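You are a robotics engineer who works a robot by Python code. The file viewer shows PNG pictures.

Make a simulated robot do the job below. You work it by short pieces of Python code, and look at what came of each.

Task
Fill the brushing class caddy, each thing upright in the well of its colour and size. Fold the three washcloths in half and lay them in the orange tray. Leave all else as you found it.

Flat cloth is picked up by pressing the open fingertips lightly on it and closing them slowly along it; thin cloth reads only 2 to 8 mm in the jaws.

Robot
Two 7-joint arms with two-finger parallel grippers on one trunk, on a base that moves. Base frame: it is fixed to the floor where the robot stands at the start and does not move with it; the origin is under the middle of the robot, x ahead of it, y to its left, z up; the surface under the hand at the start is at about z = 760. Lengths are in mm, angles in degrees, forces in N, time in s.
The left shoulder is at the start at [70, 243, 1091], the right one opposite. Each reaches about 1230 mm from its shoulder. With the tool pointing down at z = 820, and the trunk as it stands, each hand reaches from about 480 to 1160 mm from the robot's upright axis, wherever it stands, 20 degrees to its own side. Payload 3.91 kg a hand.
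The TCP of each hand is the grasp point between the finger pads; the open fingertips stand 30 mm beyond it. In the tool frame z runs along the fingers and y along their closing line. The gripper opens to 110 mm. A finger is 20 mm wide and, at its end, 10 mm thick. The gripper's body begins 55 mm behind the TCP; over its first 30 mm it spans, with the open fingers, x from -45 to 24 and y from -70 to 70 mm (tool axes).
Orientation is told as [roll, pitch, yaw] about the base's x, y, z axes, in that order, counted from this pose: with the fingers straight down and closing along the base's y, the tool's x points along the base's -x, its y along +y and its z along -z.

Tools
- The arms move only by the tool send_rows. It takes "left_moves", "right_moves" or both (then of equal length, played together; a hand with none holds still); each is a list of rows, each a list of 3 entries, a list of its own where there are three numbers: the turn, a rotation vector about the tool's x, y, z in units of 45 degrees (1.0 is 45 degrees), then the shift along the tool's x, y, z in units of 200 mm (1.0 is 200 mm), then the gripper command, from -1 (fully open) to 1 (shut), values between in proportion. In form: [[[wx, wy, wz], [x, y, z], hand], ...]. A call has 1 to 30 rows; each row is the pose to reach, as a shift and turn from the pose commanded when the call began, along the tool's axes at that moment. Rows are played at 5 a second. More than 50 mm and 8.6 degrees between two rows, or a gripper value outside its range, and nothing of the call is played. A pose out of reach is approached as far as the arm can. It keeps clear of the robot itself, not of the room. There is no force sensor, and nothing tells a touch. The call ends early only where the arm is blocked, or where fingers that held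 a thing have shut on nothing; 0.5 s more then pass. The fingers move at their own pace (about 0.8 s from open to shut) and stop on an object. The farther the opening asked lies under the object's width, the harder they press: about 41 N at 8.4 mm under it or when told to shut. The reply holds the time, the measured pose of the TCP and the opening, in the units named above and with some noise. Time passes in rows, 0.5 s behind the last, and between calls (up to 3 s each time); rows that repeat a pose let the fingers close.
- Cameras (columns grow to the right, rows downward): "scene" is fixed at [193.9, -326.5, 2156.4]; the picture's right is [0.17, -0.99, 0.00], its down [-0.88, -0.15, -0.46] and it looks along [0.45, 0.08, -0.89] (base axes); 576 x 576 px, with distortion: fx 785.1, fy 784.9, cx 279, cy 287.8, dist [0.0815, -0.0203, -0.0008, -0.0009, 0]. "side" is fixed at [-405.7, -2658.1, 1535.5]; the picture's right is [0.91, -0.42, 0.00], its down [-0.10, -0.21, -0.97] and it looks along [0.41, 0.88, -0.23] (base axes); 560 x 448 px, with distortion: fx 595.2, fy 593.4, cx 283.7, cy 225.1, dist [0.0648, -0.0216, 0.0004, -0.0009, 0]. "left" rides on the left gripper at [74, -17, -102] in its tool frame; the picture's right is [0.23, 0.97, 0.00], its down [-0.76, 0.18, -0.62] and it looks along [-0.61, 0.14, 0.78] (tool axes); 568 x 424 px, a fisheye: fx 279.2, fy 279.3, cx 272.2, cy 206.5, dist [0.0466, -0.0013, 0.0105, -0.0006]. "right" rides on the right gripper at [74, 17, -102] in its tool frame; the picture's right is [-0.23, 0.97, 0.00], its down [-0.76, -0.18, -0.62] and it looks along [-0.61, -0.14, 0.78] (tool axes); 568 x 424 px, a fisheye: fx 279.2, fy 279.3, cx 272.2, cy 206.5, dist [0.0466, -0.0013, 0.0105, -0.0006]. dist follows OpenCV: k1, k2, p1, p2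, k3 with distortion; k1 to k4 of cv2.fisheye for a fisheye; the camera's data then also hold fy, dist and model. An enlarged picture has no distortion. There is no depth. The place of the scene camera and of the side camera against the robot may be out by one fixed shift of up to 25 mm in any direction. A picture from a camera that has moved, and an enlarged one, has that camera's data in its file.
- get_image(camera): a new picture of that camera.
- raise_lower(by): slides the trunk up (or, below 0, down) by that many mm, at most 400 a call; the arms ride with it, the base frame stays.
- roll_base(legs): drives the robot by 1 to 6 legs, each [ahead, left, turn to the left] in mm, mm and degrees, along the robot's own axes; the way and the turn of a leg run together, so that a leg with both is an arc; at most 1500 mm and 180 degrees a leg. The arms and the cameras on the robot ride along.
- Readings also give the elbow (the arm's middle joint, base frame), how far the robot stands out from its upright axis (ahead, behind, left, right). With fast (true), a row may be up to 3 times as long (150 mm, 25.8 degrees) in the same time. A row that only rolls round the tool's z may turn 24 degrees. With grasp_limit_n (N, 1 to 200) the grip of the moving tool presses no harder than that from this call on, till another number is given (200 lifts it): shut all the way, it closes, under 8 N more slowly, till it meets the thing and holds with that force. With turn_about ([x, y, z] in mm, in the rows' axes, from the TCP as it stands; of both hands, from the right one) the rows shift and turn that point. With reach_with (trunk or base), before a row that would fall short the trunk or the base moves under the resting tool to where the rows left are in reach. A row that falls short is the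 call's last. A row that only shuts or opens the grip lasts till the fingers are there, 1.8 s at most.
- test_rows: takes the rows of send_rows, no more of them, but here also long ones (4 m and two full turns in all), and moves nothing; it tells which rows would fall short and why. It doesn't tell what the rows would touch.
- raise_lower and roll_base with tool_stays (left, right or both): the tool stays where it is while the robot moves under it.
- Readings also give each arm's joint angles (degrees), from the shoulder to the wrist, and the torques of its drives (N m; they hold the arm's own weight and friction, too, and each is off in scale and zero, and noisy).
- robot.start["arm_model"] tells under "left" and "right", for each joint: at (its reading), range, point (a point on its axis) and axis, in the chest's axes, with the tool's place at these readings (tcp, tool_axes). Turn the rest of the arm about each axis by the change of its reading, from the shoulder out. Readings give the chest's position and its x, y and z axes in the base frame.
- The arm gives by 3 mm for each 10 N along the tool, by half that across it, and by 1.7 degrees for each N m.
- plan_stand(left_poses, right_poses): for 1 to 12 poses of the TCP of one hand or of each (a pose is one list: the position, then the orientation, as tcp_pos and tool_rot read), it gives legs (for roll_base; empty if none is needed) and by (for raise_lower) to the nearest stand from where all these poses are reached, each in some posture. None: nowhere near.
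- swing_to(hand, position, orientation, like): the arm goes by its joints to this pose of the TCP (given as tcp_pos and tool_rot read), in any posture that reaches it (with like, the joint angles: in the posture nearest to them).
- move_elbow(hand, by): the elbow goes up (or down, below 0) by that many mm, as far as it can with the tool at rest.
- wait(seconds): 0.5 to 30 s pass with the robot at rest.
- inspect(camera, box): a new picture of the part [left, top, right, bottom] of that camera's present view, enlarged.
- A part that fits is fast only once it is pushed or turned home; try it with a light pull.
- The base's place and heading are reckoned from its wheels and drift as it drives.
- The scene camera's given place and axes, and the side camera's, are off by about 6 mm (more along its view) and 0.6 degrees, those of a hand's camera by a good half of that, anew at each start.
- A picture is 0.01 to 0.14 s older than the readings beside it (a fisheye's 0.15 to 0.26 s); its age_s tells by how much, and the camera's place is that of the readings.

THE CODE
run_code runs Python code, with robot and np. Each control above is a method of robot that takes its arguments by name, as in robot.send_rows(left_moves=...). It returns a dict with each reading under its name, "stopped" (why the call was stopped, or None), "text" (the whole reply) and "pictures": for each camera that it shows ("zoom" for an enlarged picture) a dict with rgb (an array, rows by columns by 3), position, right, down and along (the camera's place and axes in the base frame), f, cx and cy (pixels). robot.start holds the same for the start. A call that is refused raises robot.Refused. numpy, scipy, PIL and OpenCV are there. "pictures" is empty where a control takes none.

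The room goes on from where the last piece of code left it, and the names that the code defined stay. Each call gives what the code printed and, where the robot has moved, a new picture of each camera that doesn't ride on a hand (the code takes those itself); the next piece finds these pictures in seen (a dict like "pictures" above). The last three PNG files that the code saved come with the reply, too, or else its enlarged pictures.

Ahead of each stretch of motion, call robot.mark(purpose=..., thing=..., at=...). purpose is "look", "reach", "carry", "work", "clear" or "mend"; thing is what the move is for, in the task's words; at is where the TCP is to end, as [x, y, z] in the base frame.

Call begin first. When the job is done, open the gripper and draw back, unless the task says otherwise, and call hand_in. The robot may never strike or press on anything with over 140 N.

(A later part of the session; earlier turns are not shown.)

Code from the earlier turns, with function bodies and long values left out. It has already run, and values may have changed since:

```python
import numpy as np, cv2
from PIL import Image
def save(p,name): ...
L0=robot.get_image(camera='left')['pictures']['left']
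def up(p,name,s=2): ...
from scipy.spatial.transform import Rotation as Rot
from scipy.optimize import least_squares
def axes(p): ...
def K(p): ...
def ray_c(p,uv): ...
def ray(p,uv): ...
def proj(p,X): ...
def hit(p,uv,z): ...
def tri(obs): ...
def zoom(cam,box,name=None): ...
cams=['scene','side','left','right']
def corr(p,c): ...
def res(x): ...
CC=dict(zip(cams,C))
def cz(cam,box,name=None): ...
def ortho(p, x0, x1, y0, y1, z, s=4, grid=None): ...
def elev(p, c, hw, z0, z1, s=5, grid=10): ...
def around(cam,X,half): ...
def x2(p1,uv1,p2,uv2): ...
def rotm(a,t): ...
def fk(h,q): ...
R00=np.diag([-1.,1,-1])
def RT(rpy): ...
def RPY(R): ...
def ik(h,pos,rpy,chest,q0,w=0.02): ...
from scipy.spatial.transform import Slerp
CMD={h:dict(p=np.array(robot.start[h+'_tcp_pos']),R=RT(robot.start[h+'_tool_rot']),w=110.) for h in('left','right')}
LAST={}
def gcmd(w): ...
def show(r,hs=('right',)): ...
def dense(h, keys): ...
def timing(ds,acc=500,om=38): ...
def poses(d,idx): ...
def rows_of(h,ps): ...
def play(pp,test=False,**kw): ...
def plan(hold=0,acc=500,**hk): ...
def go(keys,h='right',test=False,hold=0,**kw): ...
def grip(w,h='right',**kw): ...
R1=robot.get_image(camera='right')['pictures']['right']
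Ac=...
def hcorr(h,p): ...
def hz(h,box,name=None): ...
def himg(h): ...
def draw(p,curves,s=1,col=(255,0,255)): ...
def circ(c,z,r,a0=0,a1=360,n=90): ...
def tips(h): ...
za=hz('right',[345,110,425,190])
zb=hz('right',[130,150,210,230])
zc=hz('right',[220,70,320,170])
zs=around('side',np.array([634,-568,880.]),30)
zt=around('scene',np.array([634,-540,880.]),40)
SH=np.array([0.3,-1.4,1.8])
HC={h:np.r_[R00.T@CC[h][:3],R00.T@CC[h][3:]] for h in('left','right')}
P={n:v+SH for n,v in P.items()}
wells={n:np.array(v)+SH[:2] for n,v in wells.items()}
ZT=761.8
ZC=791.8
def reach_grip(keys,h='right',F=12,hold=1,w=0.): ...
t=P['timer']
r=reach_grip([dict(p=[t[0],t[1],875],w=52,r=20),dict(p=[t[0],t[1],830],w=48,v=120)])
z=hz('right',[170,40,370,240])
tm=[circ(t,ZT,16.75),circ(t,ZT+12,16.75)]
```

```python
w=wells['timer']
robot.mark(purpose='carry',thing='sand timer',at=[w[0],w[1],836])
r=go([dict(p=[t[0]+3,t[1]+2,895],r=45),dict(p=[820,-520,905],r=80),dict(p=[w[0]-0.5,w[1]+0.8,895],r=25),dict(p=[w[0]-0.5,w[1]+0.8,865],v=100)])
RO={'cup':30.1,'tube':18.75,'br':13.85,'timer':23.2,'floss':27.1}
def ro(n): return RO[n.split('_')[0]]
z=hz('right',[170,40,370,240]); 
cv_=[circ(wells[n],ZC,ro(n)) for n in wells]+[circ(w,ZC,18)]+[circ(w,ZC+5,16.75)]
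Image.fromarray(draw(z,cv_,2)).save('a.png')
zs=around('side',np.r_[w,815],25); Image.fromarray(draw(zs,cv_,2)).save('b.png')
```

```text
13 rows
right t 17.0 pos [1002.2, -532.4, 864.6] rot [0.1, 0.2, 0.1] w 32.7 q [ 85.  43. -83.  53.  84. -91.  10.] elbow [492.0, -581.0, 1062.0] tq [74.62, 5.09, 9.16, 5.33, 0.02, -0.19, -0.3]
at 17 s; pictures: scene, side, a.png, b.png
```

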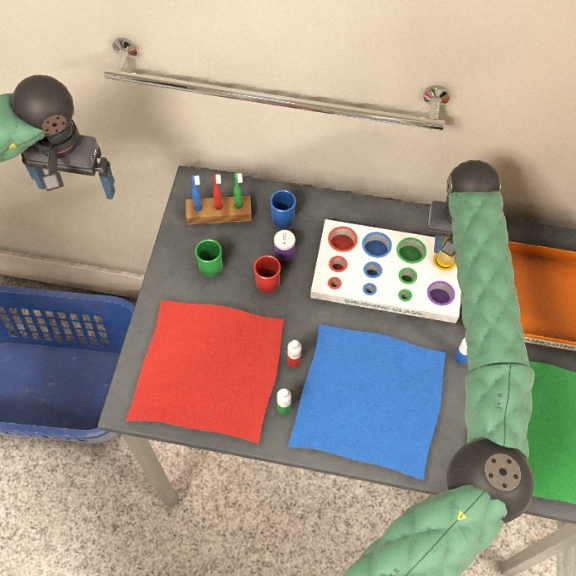

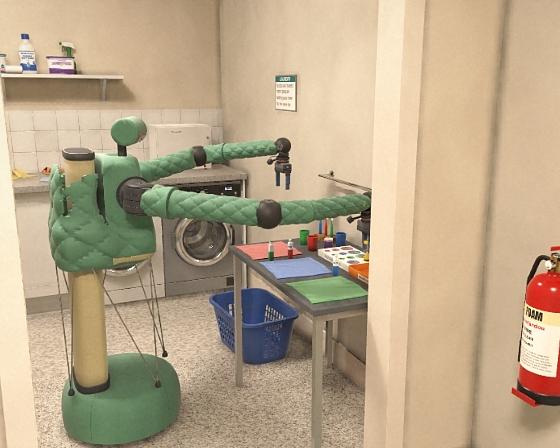

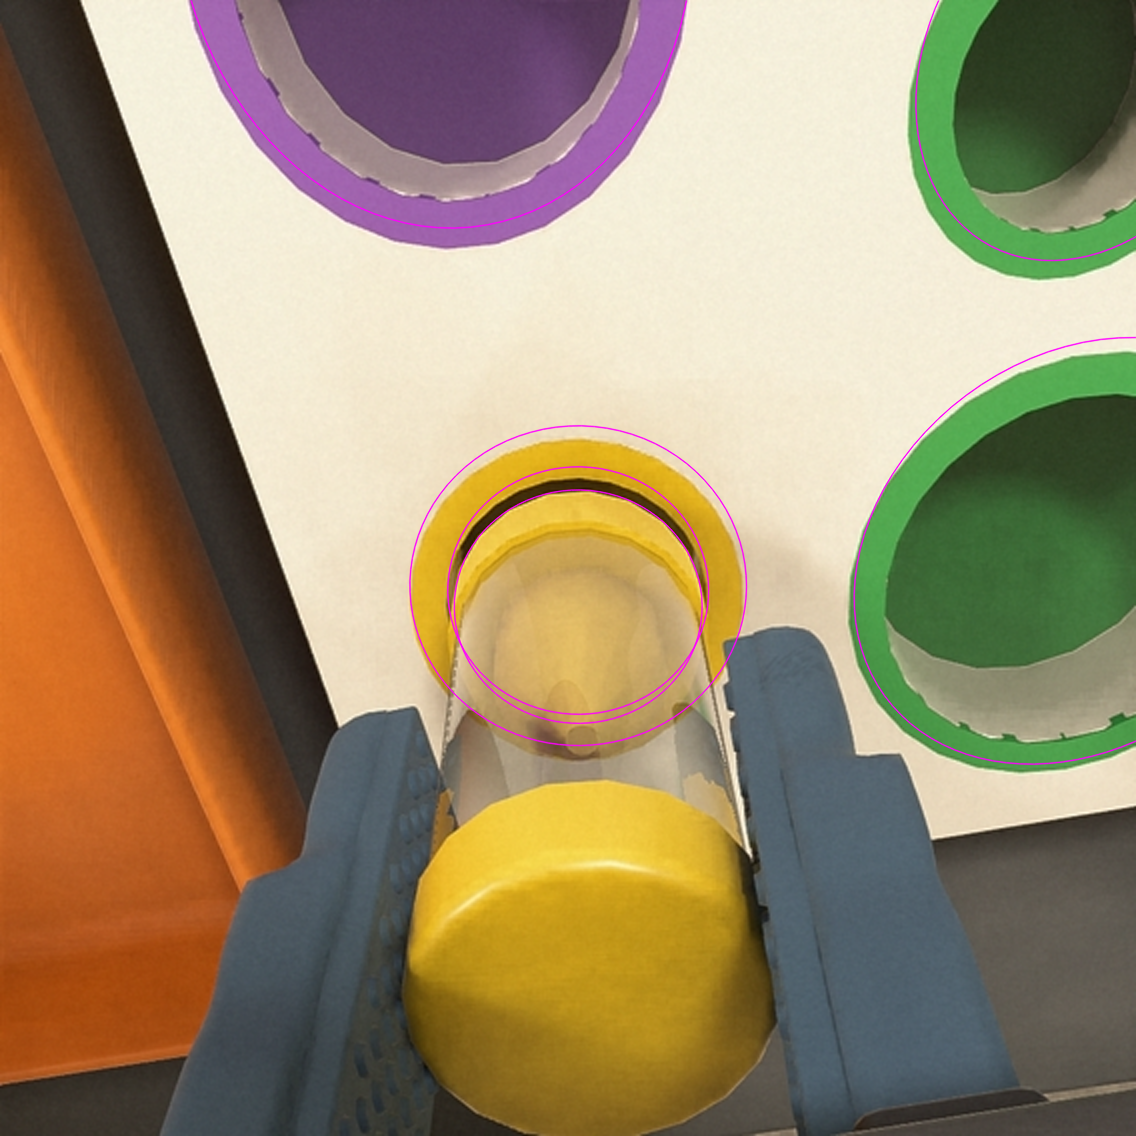

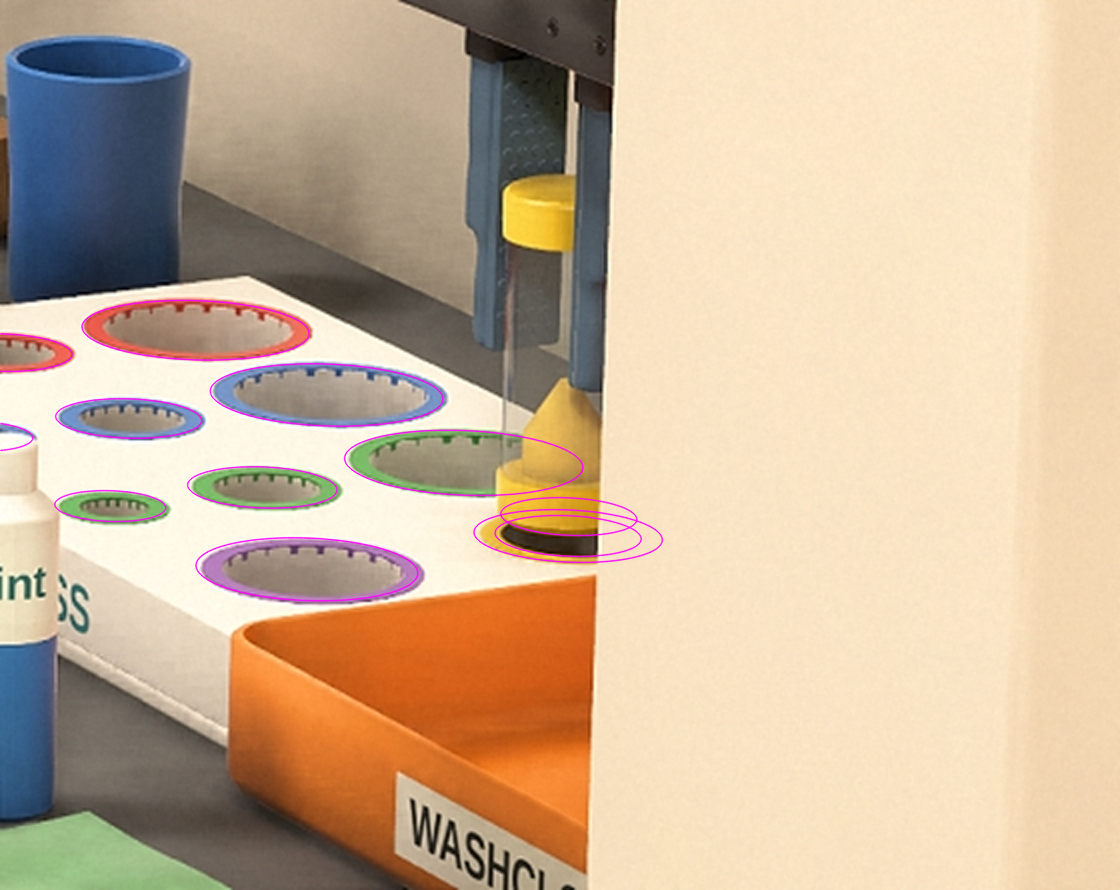

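```python
from scipy.ndimage import map_coordinates, gaussian_filter1d
def profiles(p,c,z,r,angs,span=4,step=0.1):
    rr=np.arange(-span,span+1e-6,step)+r; A,Rr=np.meshgrid(angs,rr,indexing='ij')
    X=np.c_[c[0]+(Rr*np.cos(A)).ravel(),c[1]+(Rr*np.sin(A)).ravel(),np.full(A.size,z)]; uv=proj(p,X)
    im=p['rgb'].astype(float); V=np.stack([map_coordinates(im[...,k],[uv[:,1],uv[:,0]],order=1,cval=np.nan) for k in range(3)],-1)
    return rr,V.reshape(len(angs),len(rr),3)
def cfit(pts,c,r,free=False):
    f=lambda x:np.hypot(pts[:,0]-x[0],pts[:,1]-x[1])-(x[2] if free else r)
    s=least_squares(f,np.r_[c[:2],r] if free else np.array(c[:2]),loss='cauchy',f_scale=0.25); e=f(s.x)
    return s.x,int((abs(e)<0.4).sum()),len(pts)
def ringpts(p,c,r,z=None,span=4):
    z=ZC if z is None else z
    angs=np.radians(np.arange(0,360,3)); rr,V=profiles(p,c,z,r,angs,span); pts=[]
    for a,v in zip(angs,V):
        if np.isnan(v).any(): continue
        sat=(v.max(1)-v.min(1))/np.maximum(v.max(1),1)
        if sat[-5:].mean()>0.27 or v[-5:].mean()<130: continue
        hi=np.percentile(sat,90); lo=sat[-5:].mean()
        if hi-lo<0.2: continue
        k=np.where(sat>(hi+lo)/2)[0].max()
        if k<8 or k>len(rr)-8: continue
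        g=np.linalg.norm(gaussian_filter1d(v,1.5,axis=0,order=1),axis=1); ks=np.arange(k-5,k+6); wt=g[ks]**3; rk=(rr[ks]*wt).sum()/wt.sum()
        pts.append([c[0]+rk*np.cos(a),c[1]+rk*np.sin(a)])
    return np.array(pts)
def ringfit(p,n,c=None,free=False):
    c=wells[n] if c is None else c
    for sp in(4.5,2.5):
        pts=ringpts(p,c,ro(n),span=sp); x,k,m=cfit(pts,c,ro(n),free); c=x[:2]
    return x,k,m
def footfit(p,c,z,r,span=3,half=70):
    for sp in (span,1.5):
        v=p['position'][:2]-c[:2]; a0=np.arctan2(v[1],v[0]); angs=a0+np.radians(np.arange(-half,half+1,3)); rr,V=profiles(p,c,z,r,angs,sp); pts=[]
        for a,v in zip(angs,V):
            if np.isnan(v).any(): continue
            ch=v/v.sum(1,keepdims=True); g=np.linalg.norm(gaussian_filter1d(ch,2,axis=0,order=1),axis=1); k=int(np.argmax(g[3:-3]))+3
            pts.append([c[0]+rr[k]*np.cos(a),c[1]+rr[k]*np.sin(a)])
        x,k,m=cfit(np.array(pts),c,r); c=x
    return x,k,m
np.set_printoptions(precision=2)
zw=hz('right',[120,0,440,260])
for n in ['timer','floss','cup_g','tube_g']:
    print(n,wells[n],ringfit(zw,n),ringfit(zw,n,free=True))
z=hz('right',[220,90,320,190]); print(ringfit(z,'timer')); B=footfit(z,w,ZC+4.5+0.7,16.75,span=1.2); print('foot',B)
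zsc=around('scene',np.r_[w,800],20); Image.fromarray(draw(zsc,cv_,1)).save('a.png')
```

```text
timer [1002.7 -533.8] (array([1004.38, -534.4 ]), 83, 90) (array([1004.2 , -534.39,   23.04]), 80, 91)
floss [ 928.3 -531.8] (array([ 930.46, -532.44]), 120, 120) (array([ 930.46, -532.43,   26.92]), 120, 120)
cup_g [1014.5 -466.7] (array([1015.78, -467.76]), 120, 120) (array([1015.79, -467.77,   29.9 ]), 120, 120)
tube_g [ 955.9 -465.1] (array([ 957.81, -466.2 ]), 120, 120) (array([ 957.81, -466.2 ,   18.66]), 120, 120)
(array([1004.44, -534.34]), 83, 99)
foot (array([1002.87, -533.83]), 31, 47)
at 17 s; pictures: a.png
```

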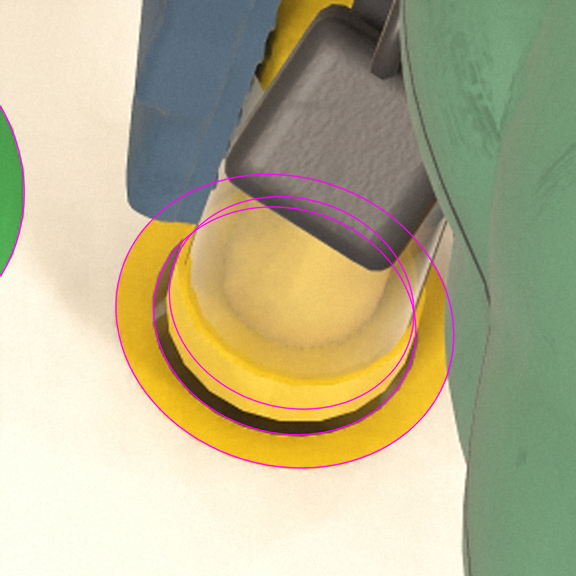

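```python
def insert(d,zend,h='right'):
    p=CMD[h]['p'].copy(); p[:2]+=d
    return go([dict(p=p-[0,0,1.0],v=12),dict(p=p-[0,0,7],v=25),dict(p=[p[0],p[1],zend],v=50)],h=h)
r=insert([1.6,-0.5],836.6)
z=hz('right',[170,40,370,240]); save(z,'a.png')
def check(n,rad,z=None):
    zz=hz('right',[190,50,360,220]); W=ringfit(zz,n); print('ring',W,'cam z',zz['position'][2]); return zz
check('timer',16.75);
```

```text
5 rows
right t 18.4 pos [1004.6, -533.7, 836.6] rot [0.1, 0.1, 0.1] w 32.7 q [ 83.  42. -82.  52.  84. -89.   9.] elbow [494.0, -577.0, 1048.0] tq [74.36, 6.14, 9.54, 5.6, 0.03, -0.27, -0.35]
ring (array([1005.39, -534.27]), 55, 55) cam z 942.3027264241186
at 18 s; pictures: scene, side, a.png
```

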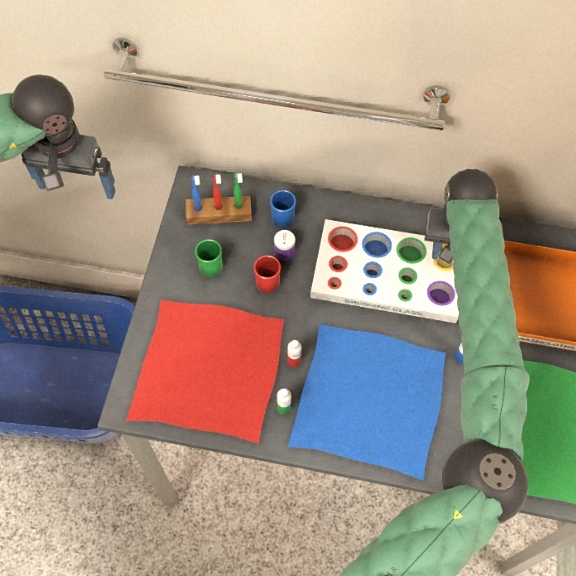

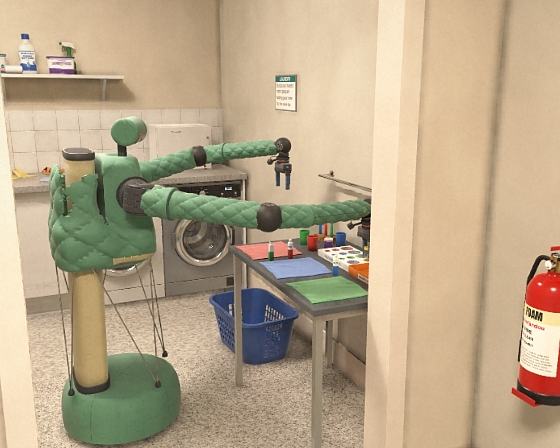

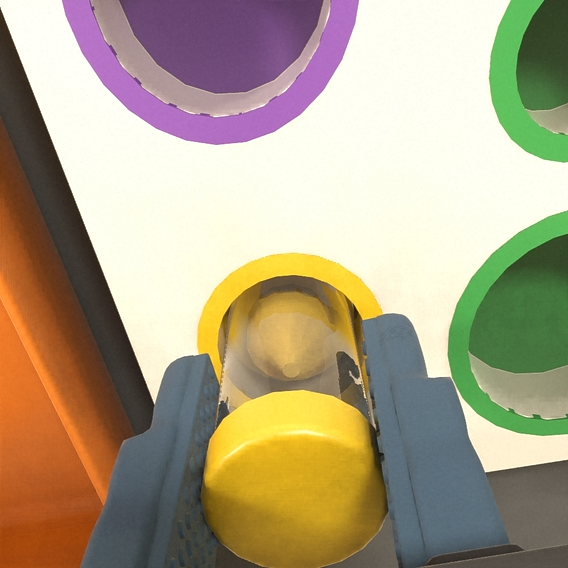

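```python
WOFF=np.array([2.0,-0.7])
def release(n,w,h='right'):
    robot.mark(purpose='clear',thing=n,at=list(CMD[h]['p'].round(0))); return grip(w,h)
release('sand timer',46)
c=P['cup_b']; p=CMD['right']['p']; rpy=[0,-20,40]; az=RT(rpy)[:,2]
g=np.array([c[0],c[1],824.])
robot.mark(purpose='reach',thing='blue cup',at=list(g.round(0)))
keys=[dict(p=p+[0,0,70],r=25,w=50),dict(p=g+[-8,-8,72],rpy=rpy,w=68,r=30),dict(p=g+[0,0,35],w=68,r=10,v=140),dict(p=g,w=64,v=100)]
go(keys,test=True)
r=reach_grip(keys,F=10)
z=hz('right',[150,10,390,250]); F_=footfit(z,c,ZT+1.5,23.6); print(c,F_)
Image.fromarray(draw(z,[circ(F_[0],ZT+1.5,23.6),circ(F_[0],ZT+70.5,25.3)],2)).save('a.png')
```

```text
1 rows
right t 19.0 pos [1003.8, -533.2, 836.2] rot [0.2, 0.2, 0.1] w 46.0 q [ 83.  42. -82.  52.  84. -89.   9.] elbow [494.0, -578.0, 1048.0] tq [73.5, 5.53, 9.61, 4.96, 0.0, -0.32, -0.19]
14 rows; every row is in reach
16 rows
right t 24.5 pos [1061.2, -197.7, 824.2] rot [0.1, -20.0, 40.0] w 49.8 q [ 80.  29. -79.  62.  82. -71.  -9.] elbow [555.0, -471.0, 1013.0] tq [78.5, 4.42, 11.31, 5.35, 0.29, -0.01, -0.29]
[1061.6  -197.93  832.78] (array([1065.02, -195.91]), 47, 47)
at 24 s; pictures: scene, side, a.png
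```

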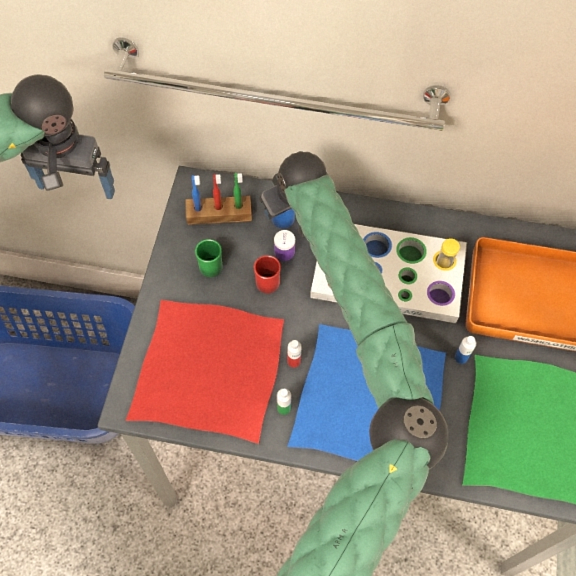

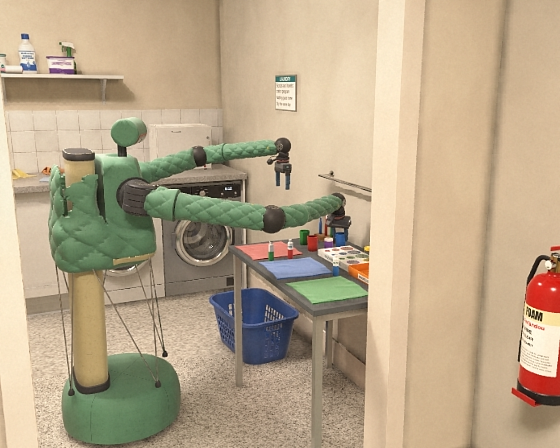

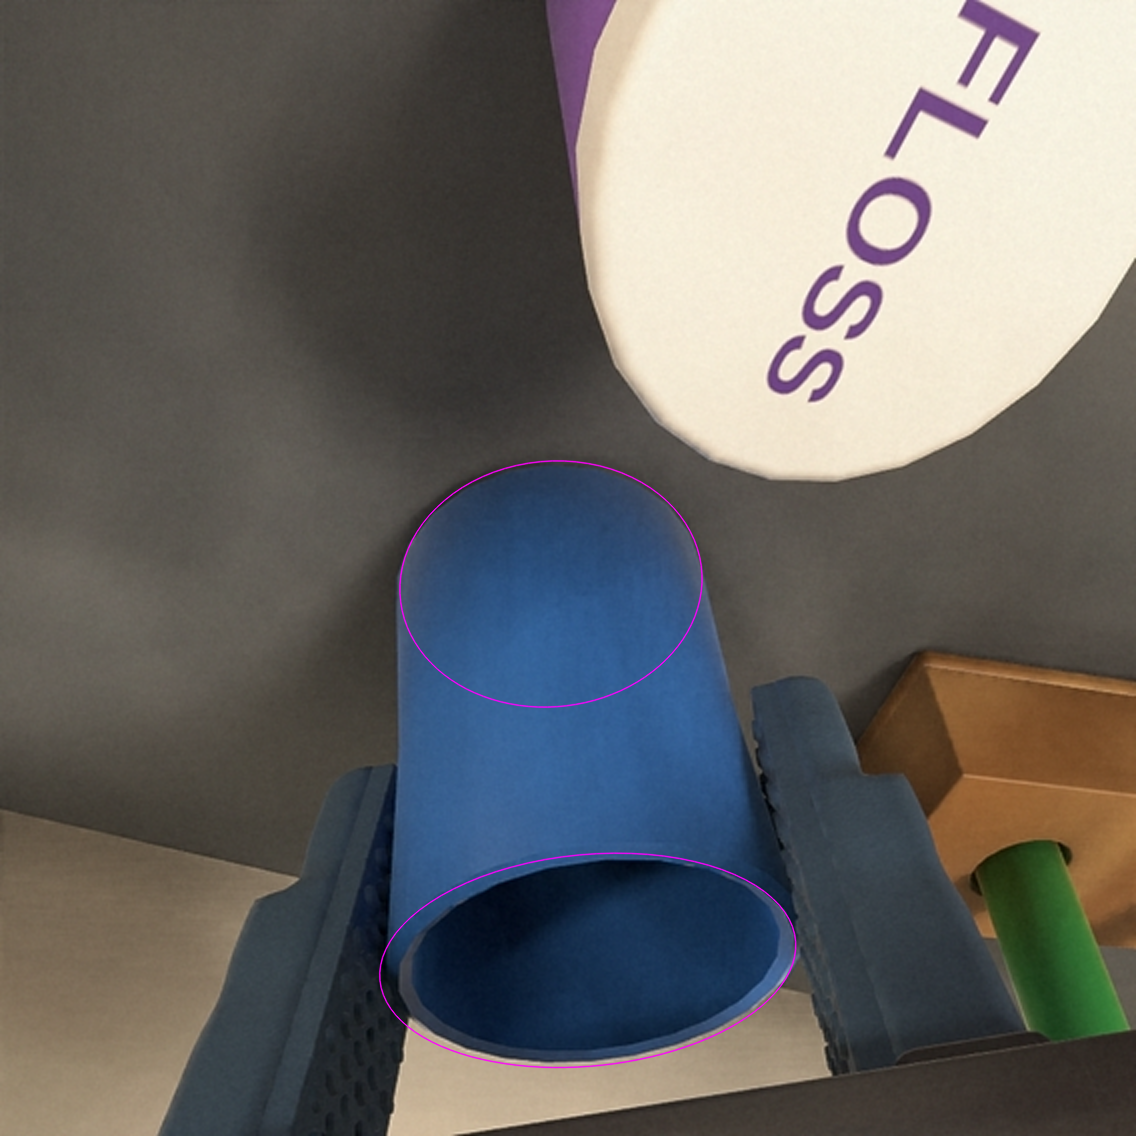

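```python
def inhand(z,foot,zf): # foot centre in the camera's frame
    return axes(z)@(np.r_[foot[:2],zf]-z['position'])
def hover_check(n,Bc,rad,box=(170,10,380,220),side=True):
    z=hz('right',box); B=z['position']+axes(z).T@Bc
    W=ringfit(z,n,wells[n]+WOFF); F=footfit(z,B[:2],B[2],rad,span=1.2)
    print('ring',W,'\nfoot rigid',B,'foot fit',F,'\nDELTA',W[0]-B[:2],W[0]-F[0])
    ri=ro(n)-5.1
    a=draw(z,[circ(W[0],ZC,ro(n)),circ(B,B[2],rad)],1.5)
    zs=around('side',np.r_[wells[n],815],22); e=elev(zs,wells[n],40,780,865,s=10)
    Image.fromarray(np.hstack([a[:850],e[:850]])).save('a.png')
    return z,W[0]-B[:2]
Bc=inhand(z,F_[0],ZT+1.5)
n='cup_b'; w=wells[n]+[0.3,0]; p=CMD['right']['p']
robot.mark(purpose='carry',thing='blue cup',at=[w[0],w[1],830])
r=go([dict(p=p+[0,0,58],r=25),dict(p=[w[0],w[1],p[2]+58],r=18),dict(p=[w[0],w[1],p[2]+34],v=100)])
zh,d=hover_check(n,Bc,23.6)
```

```text
9 rows
right t 27.4 pos [1017.3, -396.6, 857.6] rot [0.1, -20.0, 40.0] w 49.8 q [ 80.  44. -76.  67.  87. -74. -19.] elbow [480.0, -592.0, 1027.0] tq [71.73, 7.17, 11.59, 6.18, 0.19, 0.0, -0.39]
ring (array([1019.55, -395.68]), 77, 78) 
foot rigid [1020.97 -394.82  796.9 ] foot fit (array([1021.17, -394.89]), 36, 47) 
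DELTA [-1.42 -0.86] [-1.62 -0.8 ]
at 27 s; pictures: scene, side, a.png
```

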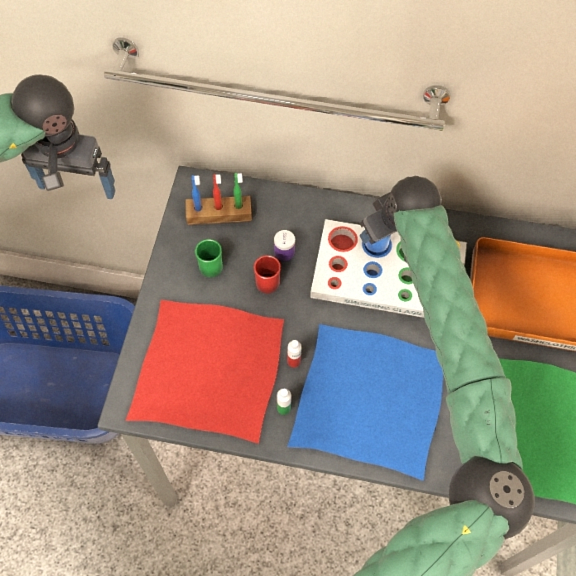

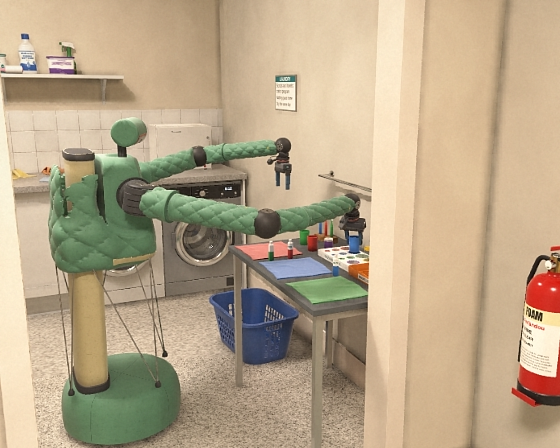

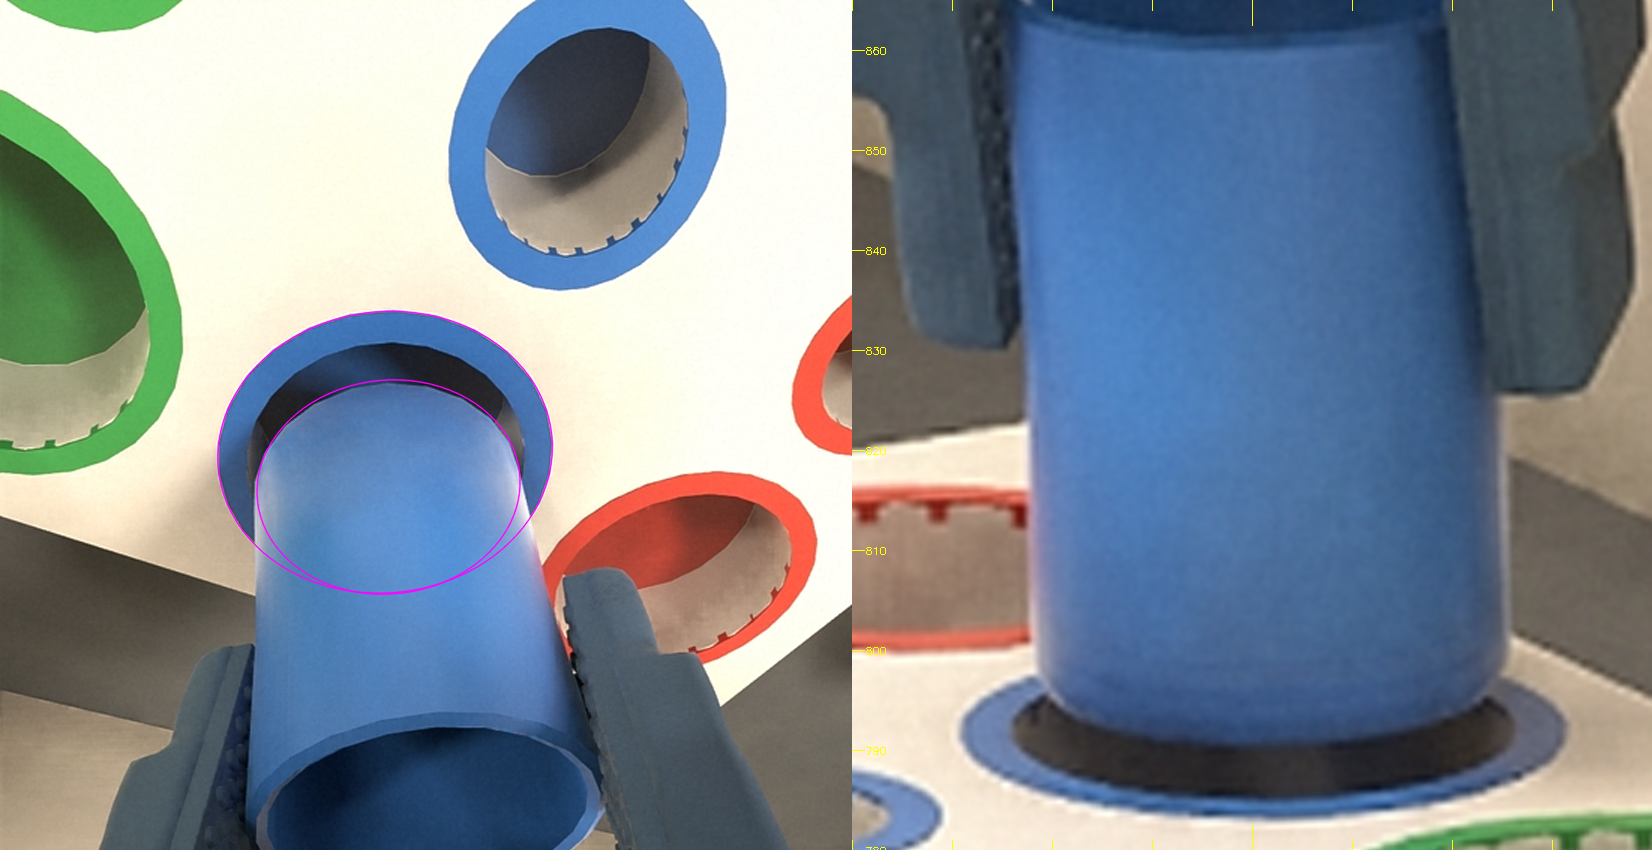

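```python
r=insert([-0.9,-0.3],830.6)
def seated(n,box=(150,10,390,250)):
    z=hz('right',box); zs=around('side',np.r_[wells[n],815],26); e=elev(zs,wells[n],40,780,875,s=6)
    print('ring',ringfit(z,n,wells[n]+WOFF))
    Image.fromarray(np.hstack([z['rgb'],e[:568]])).save('a.png')
seated('cup_b')
```

```text
5 rows
right t 28.9 pos [1016.0, -397.7, 830.5] rot [0.1, -20.0, 40.0] w 49.8 q [ 79.  44. -78.  67.  87. -72. -19.] elbow [478.0, -592.0, 1018.0] tq [71.42, 6.09, 11.5, 6.5, 0.34, 0.11, -0.36]
ring (array([1018.82, -397.  ]), 67, 67)
at 29 s; pictures: scene, side, a.png
```

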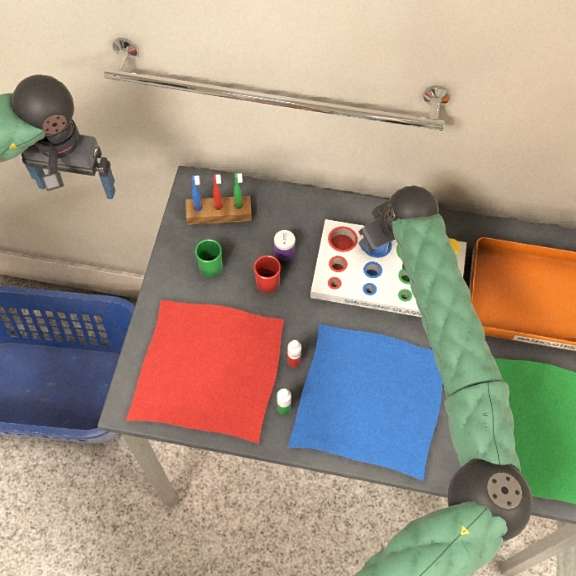

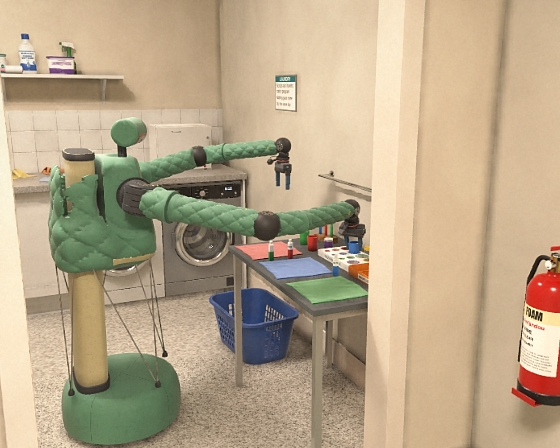

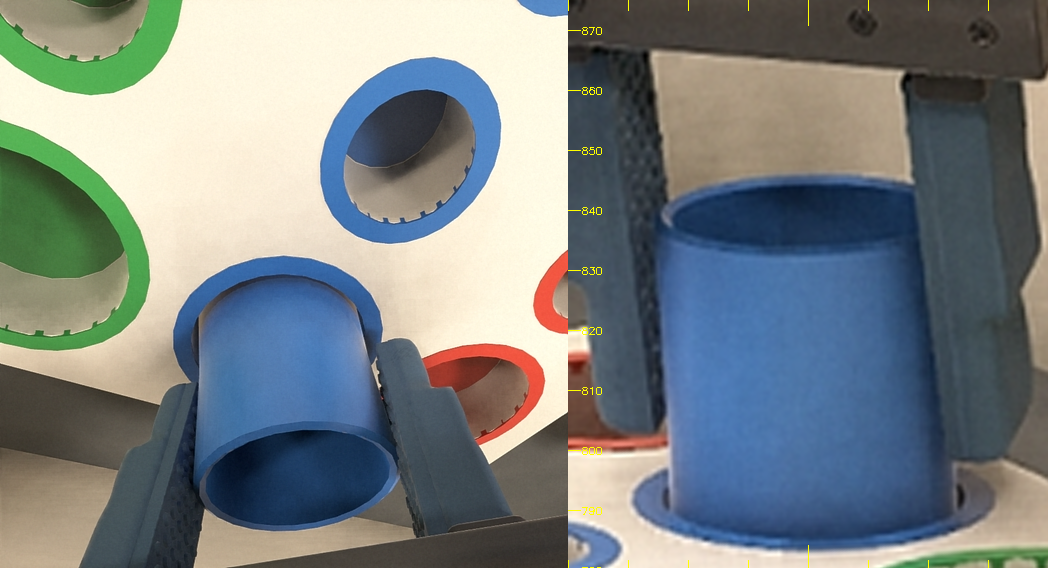

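```python
def pick(n,name,g,rpy,wopen,rad,F=10,lift=65,via=None,cz_=1.0,box=(150,10,390,250),top=None,pre=40):
    p=CMD['right']['p']; g=np.array(g,float); zt=top or max(p[2],g[2])+lift
    robot.mark(purpose='reach',thing=name,at=list(g.round(0)))
    keys=[dict(p=[p[0],p[1],zt],r=min(25,lift-42))]+(via or [])+[dict(p=[g[0],g[1],zt],rpy=rpy,w=wopen+4,r=zt-g[2]-pre),dict(p=g+[0,0,pre-5],w=wopen+2,v=160),dict(p=g,w=wopen,v=100)]
    reach_grip(keys,F=F)
    z=hz('right',box); F_=footfit(z,P[n],ZT+cz_,rad); print(P[n],F_)
    Image.fromarray(draw(z,[circ(F_[0],ZT+cz_,rad),circ(F_[0],P[n][2],rad)],1.5)).save('a.png')
    return inhand(z,F_[0],ZT+cz_)
release('blue cup',60)
c=P['cup_r']
Bc=pick('cup_r','red cup',[c[0],c[1],824],[0,0,40],64,23.7,cz_=2.5)
```

```text
1 rows
right t 29.8 pos [1016.1, -397.6, 830.3] rot [0.2, -20.0, 40.0] w 59.7 q [ 79.  44. -78.  67.  87. -72. -19.] elbow [478.0, -592.0, 1018.0] tq [70.57, 7.14, 11.36, 6.19, 0.28, 0.0, -0.41]
13 rows
right t 34.6 pos [906.6, -193.1, 824.7] rot [0.1, 0.1, 40.1] w 49.4 q [ 82.  36. -85.  83.  84. -89.   7.] elbow [526.0, -530.0, 1033.0] tq [70.57, 3.51, 12.27, 5.09, 0.46, -0.26, -0.41]
[ 907.03 -193.27  832.29] (array([ 909.83, -191.14]), 46, 47)
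at 35 s; pictures: scene, side, a.png
```

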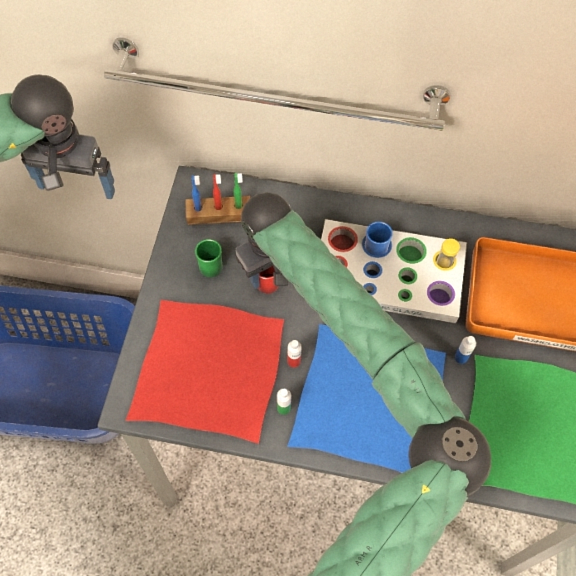

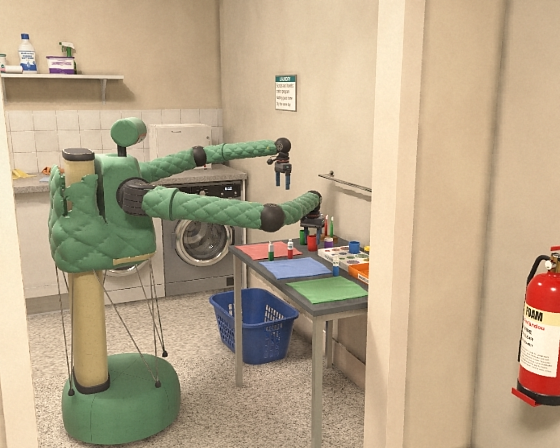

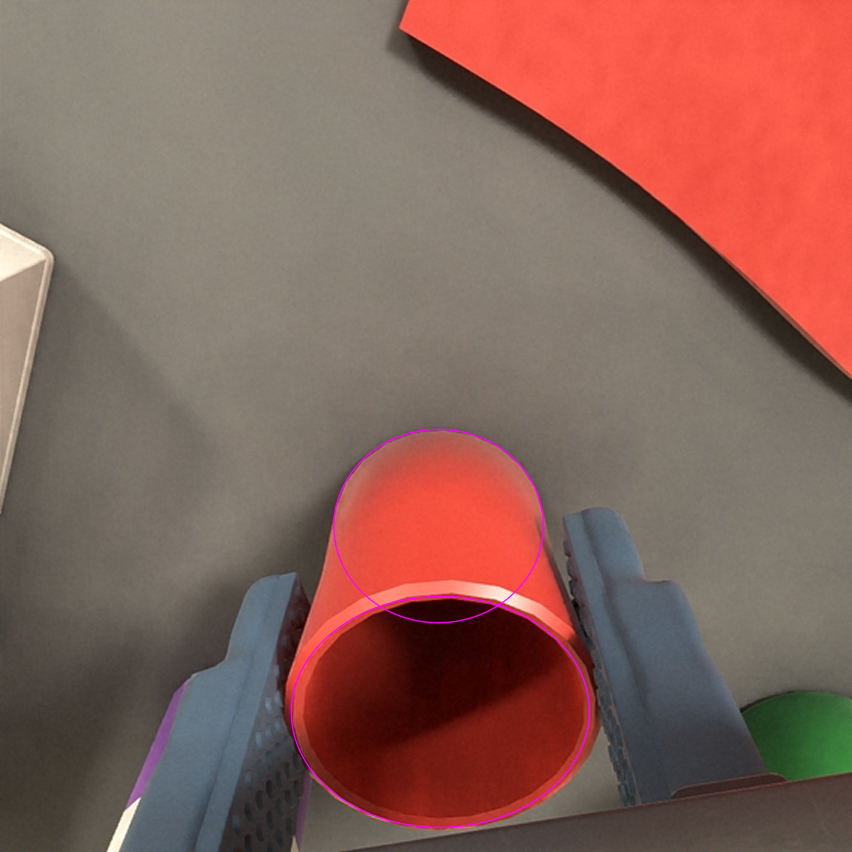

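```python
def carry(n,name,zt,off=(0,0),via=None,rpy=None,rr=25,zh=None,G=(0,0)):
    w=wells[n]+np.array(off)-np.array(G); p=CMD['right']['p']; zh=zh or p[2]+34
    robot.mark(purpose='carry',thing=name,at=[round(w[0]),round(w[1]),round(zh-27.5)])
    k2=dict(p=[w[0],w[1],zt],r=min(rr,zt-zh-4))
    if rpy is not None: k2['rpy']=rpy
    return go([dict(p=[p[0],p[1],zt],r=rr)]+(via or [])+[k2,dict(p=[w[0],w[1],zh],v=110)])
carry('cup_r','red cup',895,off=(-0.4,-0.2))
zh,d=hover_check('cup_r',Bc,23.7)
```

```text
9 rows
right t 37.4 pos [1018.1, -328.2, 857.9] rot [0.1, 0.1, 40.1] w 49.4 q [ 86.  34. -84.  60.  85. -90. -14.] elbow [540.0, -511.0, 1058.0] tq [78.37, 3.62, 10.62, 4.94, 0.21, -0.43, -0.37]
ring (array([1021.33, -326.55]), 60, 61) 
foot rigid [1021.45 -326.24  797.49] foot fit (array([1021.62, -326.03]), 42, 47) 
DELTA [-0.12 -0.31] [-0.28 -0.52]
at 37 s; pictures: scene, side, a.png
```

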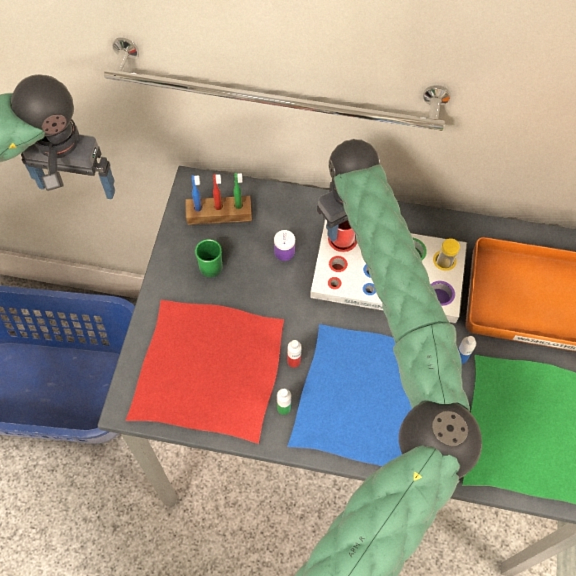

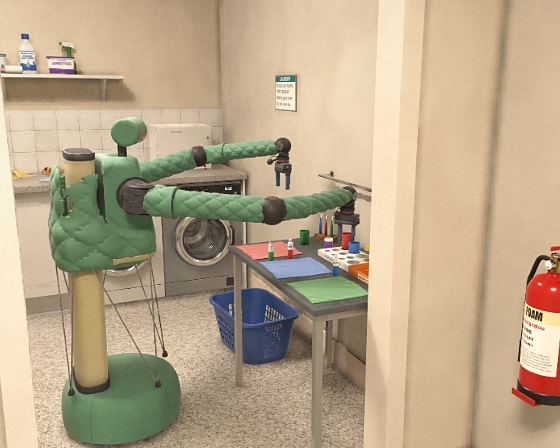

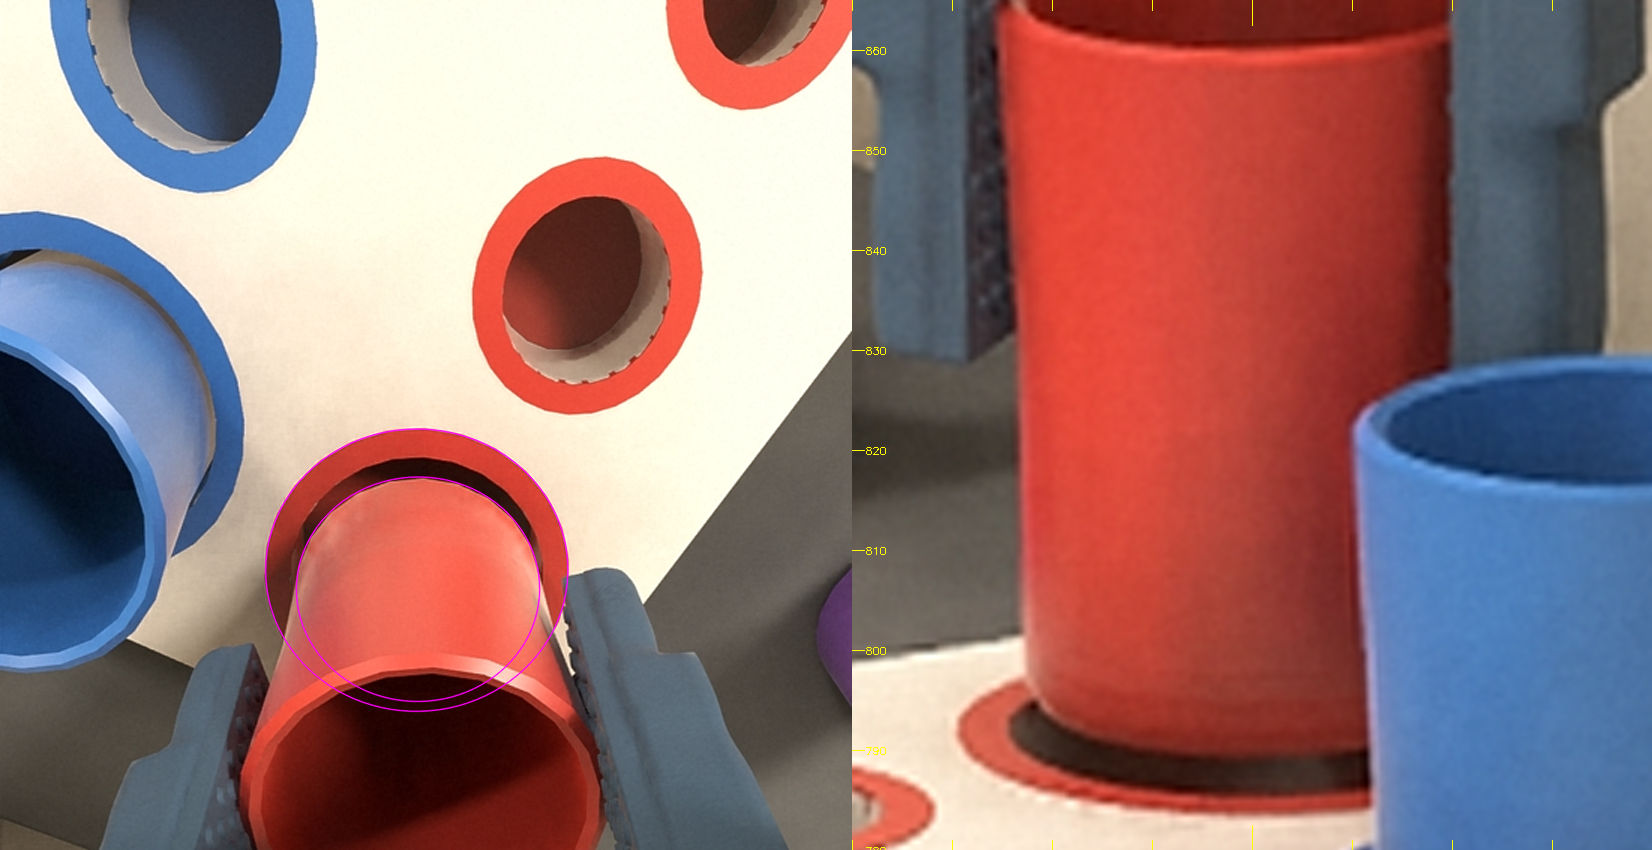

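```python
def insert(d,zend,h='right'):
    p=CMD[h]['p'].copy(); p[:2]+=d
    k=[dict(p=p-[0,0,1.0],v=12)] if np.linalg.norm(d)>0.5 else []
    return go(k+[dict(p=p-[0,0,7],v=25),dict(p=[p[0],p[1],zend],v=50)],h=h)
r=insert([-0.1,-0.3],830.4); seated('cup_r')
```

```text
4 rows
right t 38.7 pos [1017.8, -328.5, 830.6] rot [0.2, 0.1, 40.1] w 49.4 q [ 84.  33. -84.  59.  84. -89. -15.] elbow [539.0, -509.0, 1044.0] tq [76.12, 4.46, 10.07, 4.61, -0.03, -0.29, -0.39]
ring (array([1020.78, -327.14]), 48, 48)
at 39 s; pictures: scene, side, a.png
```

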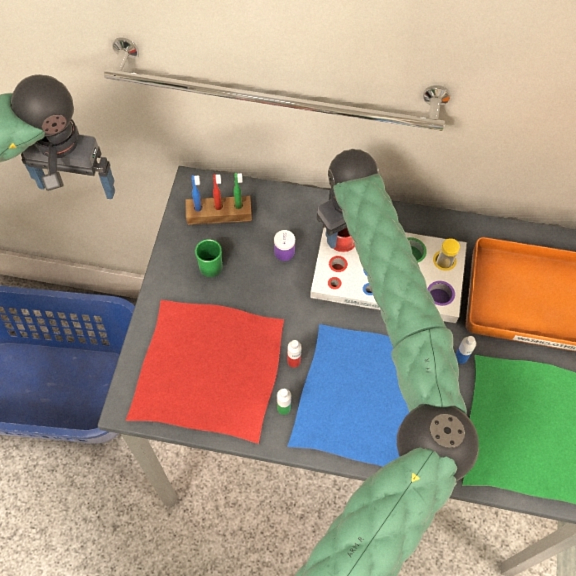

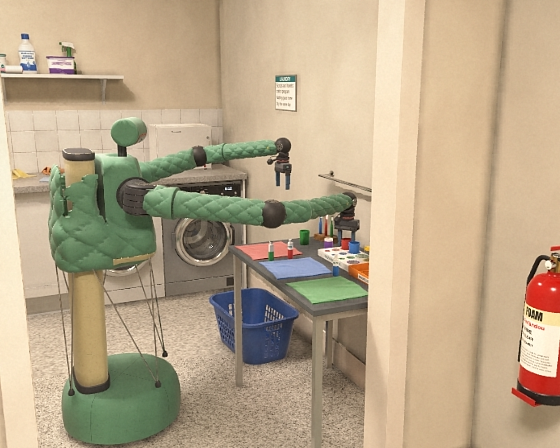

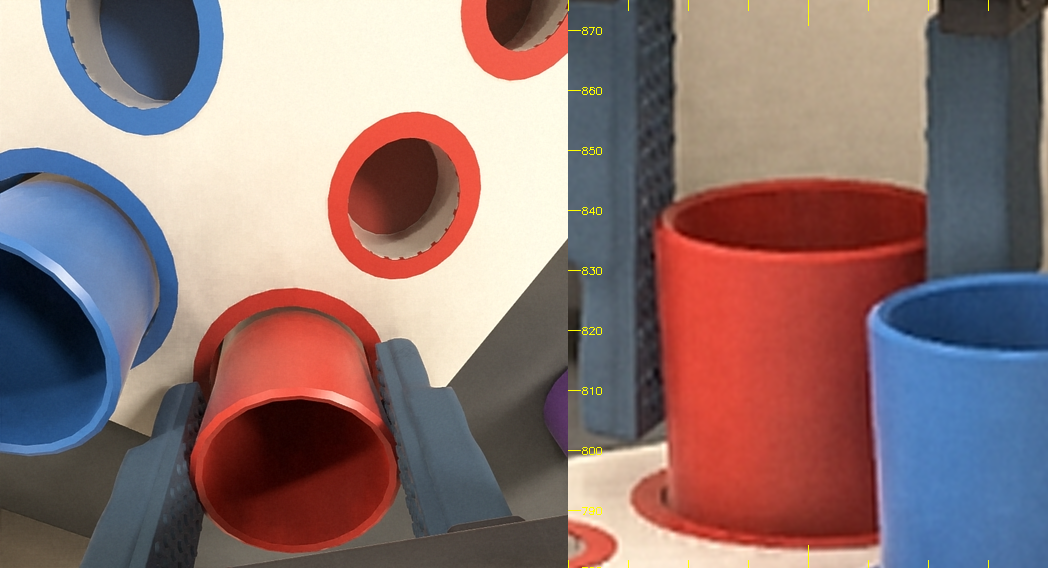

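```python
release('red cup',59)
c=P['cup_g']
Bc=pick('cup_g','green cup',[c[0],c[1],824],[0,0,40],64,23.7,cz_=2.5)
if abs(LAST['right_gripper_width']-49.6)<2:
    carry('cup_g','green cup',915,off=(-0.3,-0.3),rr=35)
    zh,d=hover_check('cup_g',Bc,23.7)
```

```text
1 rows
right t 39.2 pos [1017.9, -328.3, 830.4] rot [0.2, 0.1, 40.1] w 58.5 q [ 84.  33. -84.  59.  84. -89. -15.] elbow [540.0, -509.0, 1044.0] tq [77.66, 4.25, 10.62, 4.35, 0.16, -0.3, -0.38]
14 rows
right t 44.1 pos [923.4, -74.4, 824.1] rot [0.2, 0.1, 39.9] w 50.5 q [ 83.  25. -85.  77.  83. -90.  11.] elbow [571.0, -441.0, 1029.0] tq [75.84, 3.45, 11.82, 5.01, 0.31, -0.23, -0.47]
[922.98 -73.98 832.69] (array([926.63, -72.06]), 46, 47)
15 rows
right t 48.1 pos [1013.8, -466.7, 857.4] rot [-0.1, -0.1, 40.0] w 50.5 q [ 86.  40. -84.  55.  85. -90. -25.] elbow [509.0, -559.0, 1058.0] tq [75.0, 4.19, 10.3, 4.12, -0.09, -0.3, -0.2]
ring (array([1017.12, -465.06]), 59, 59) 
foot rigid [1017.49 -464.42  797.58] foot fit (array([1017.53, -464.07]), 41, 47) 
DELTA [-0.38 -0.65] [-0.41 -0.99]
at 48 s; pictures: scene, side, a.png
```

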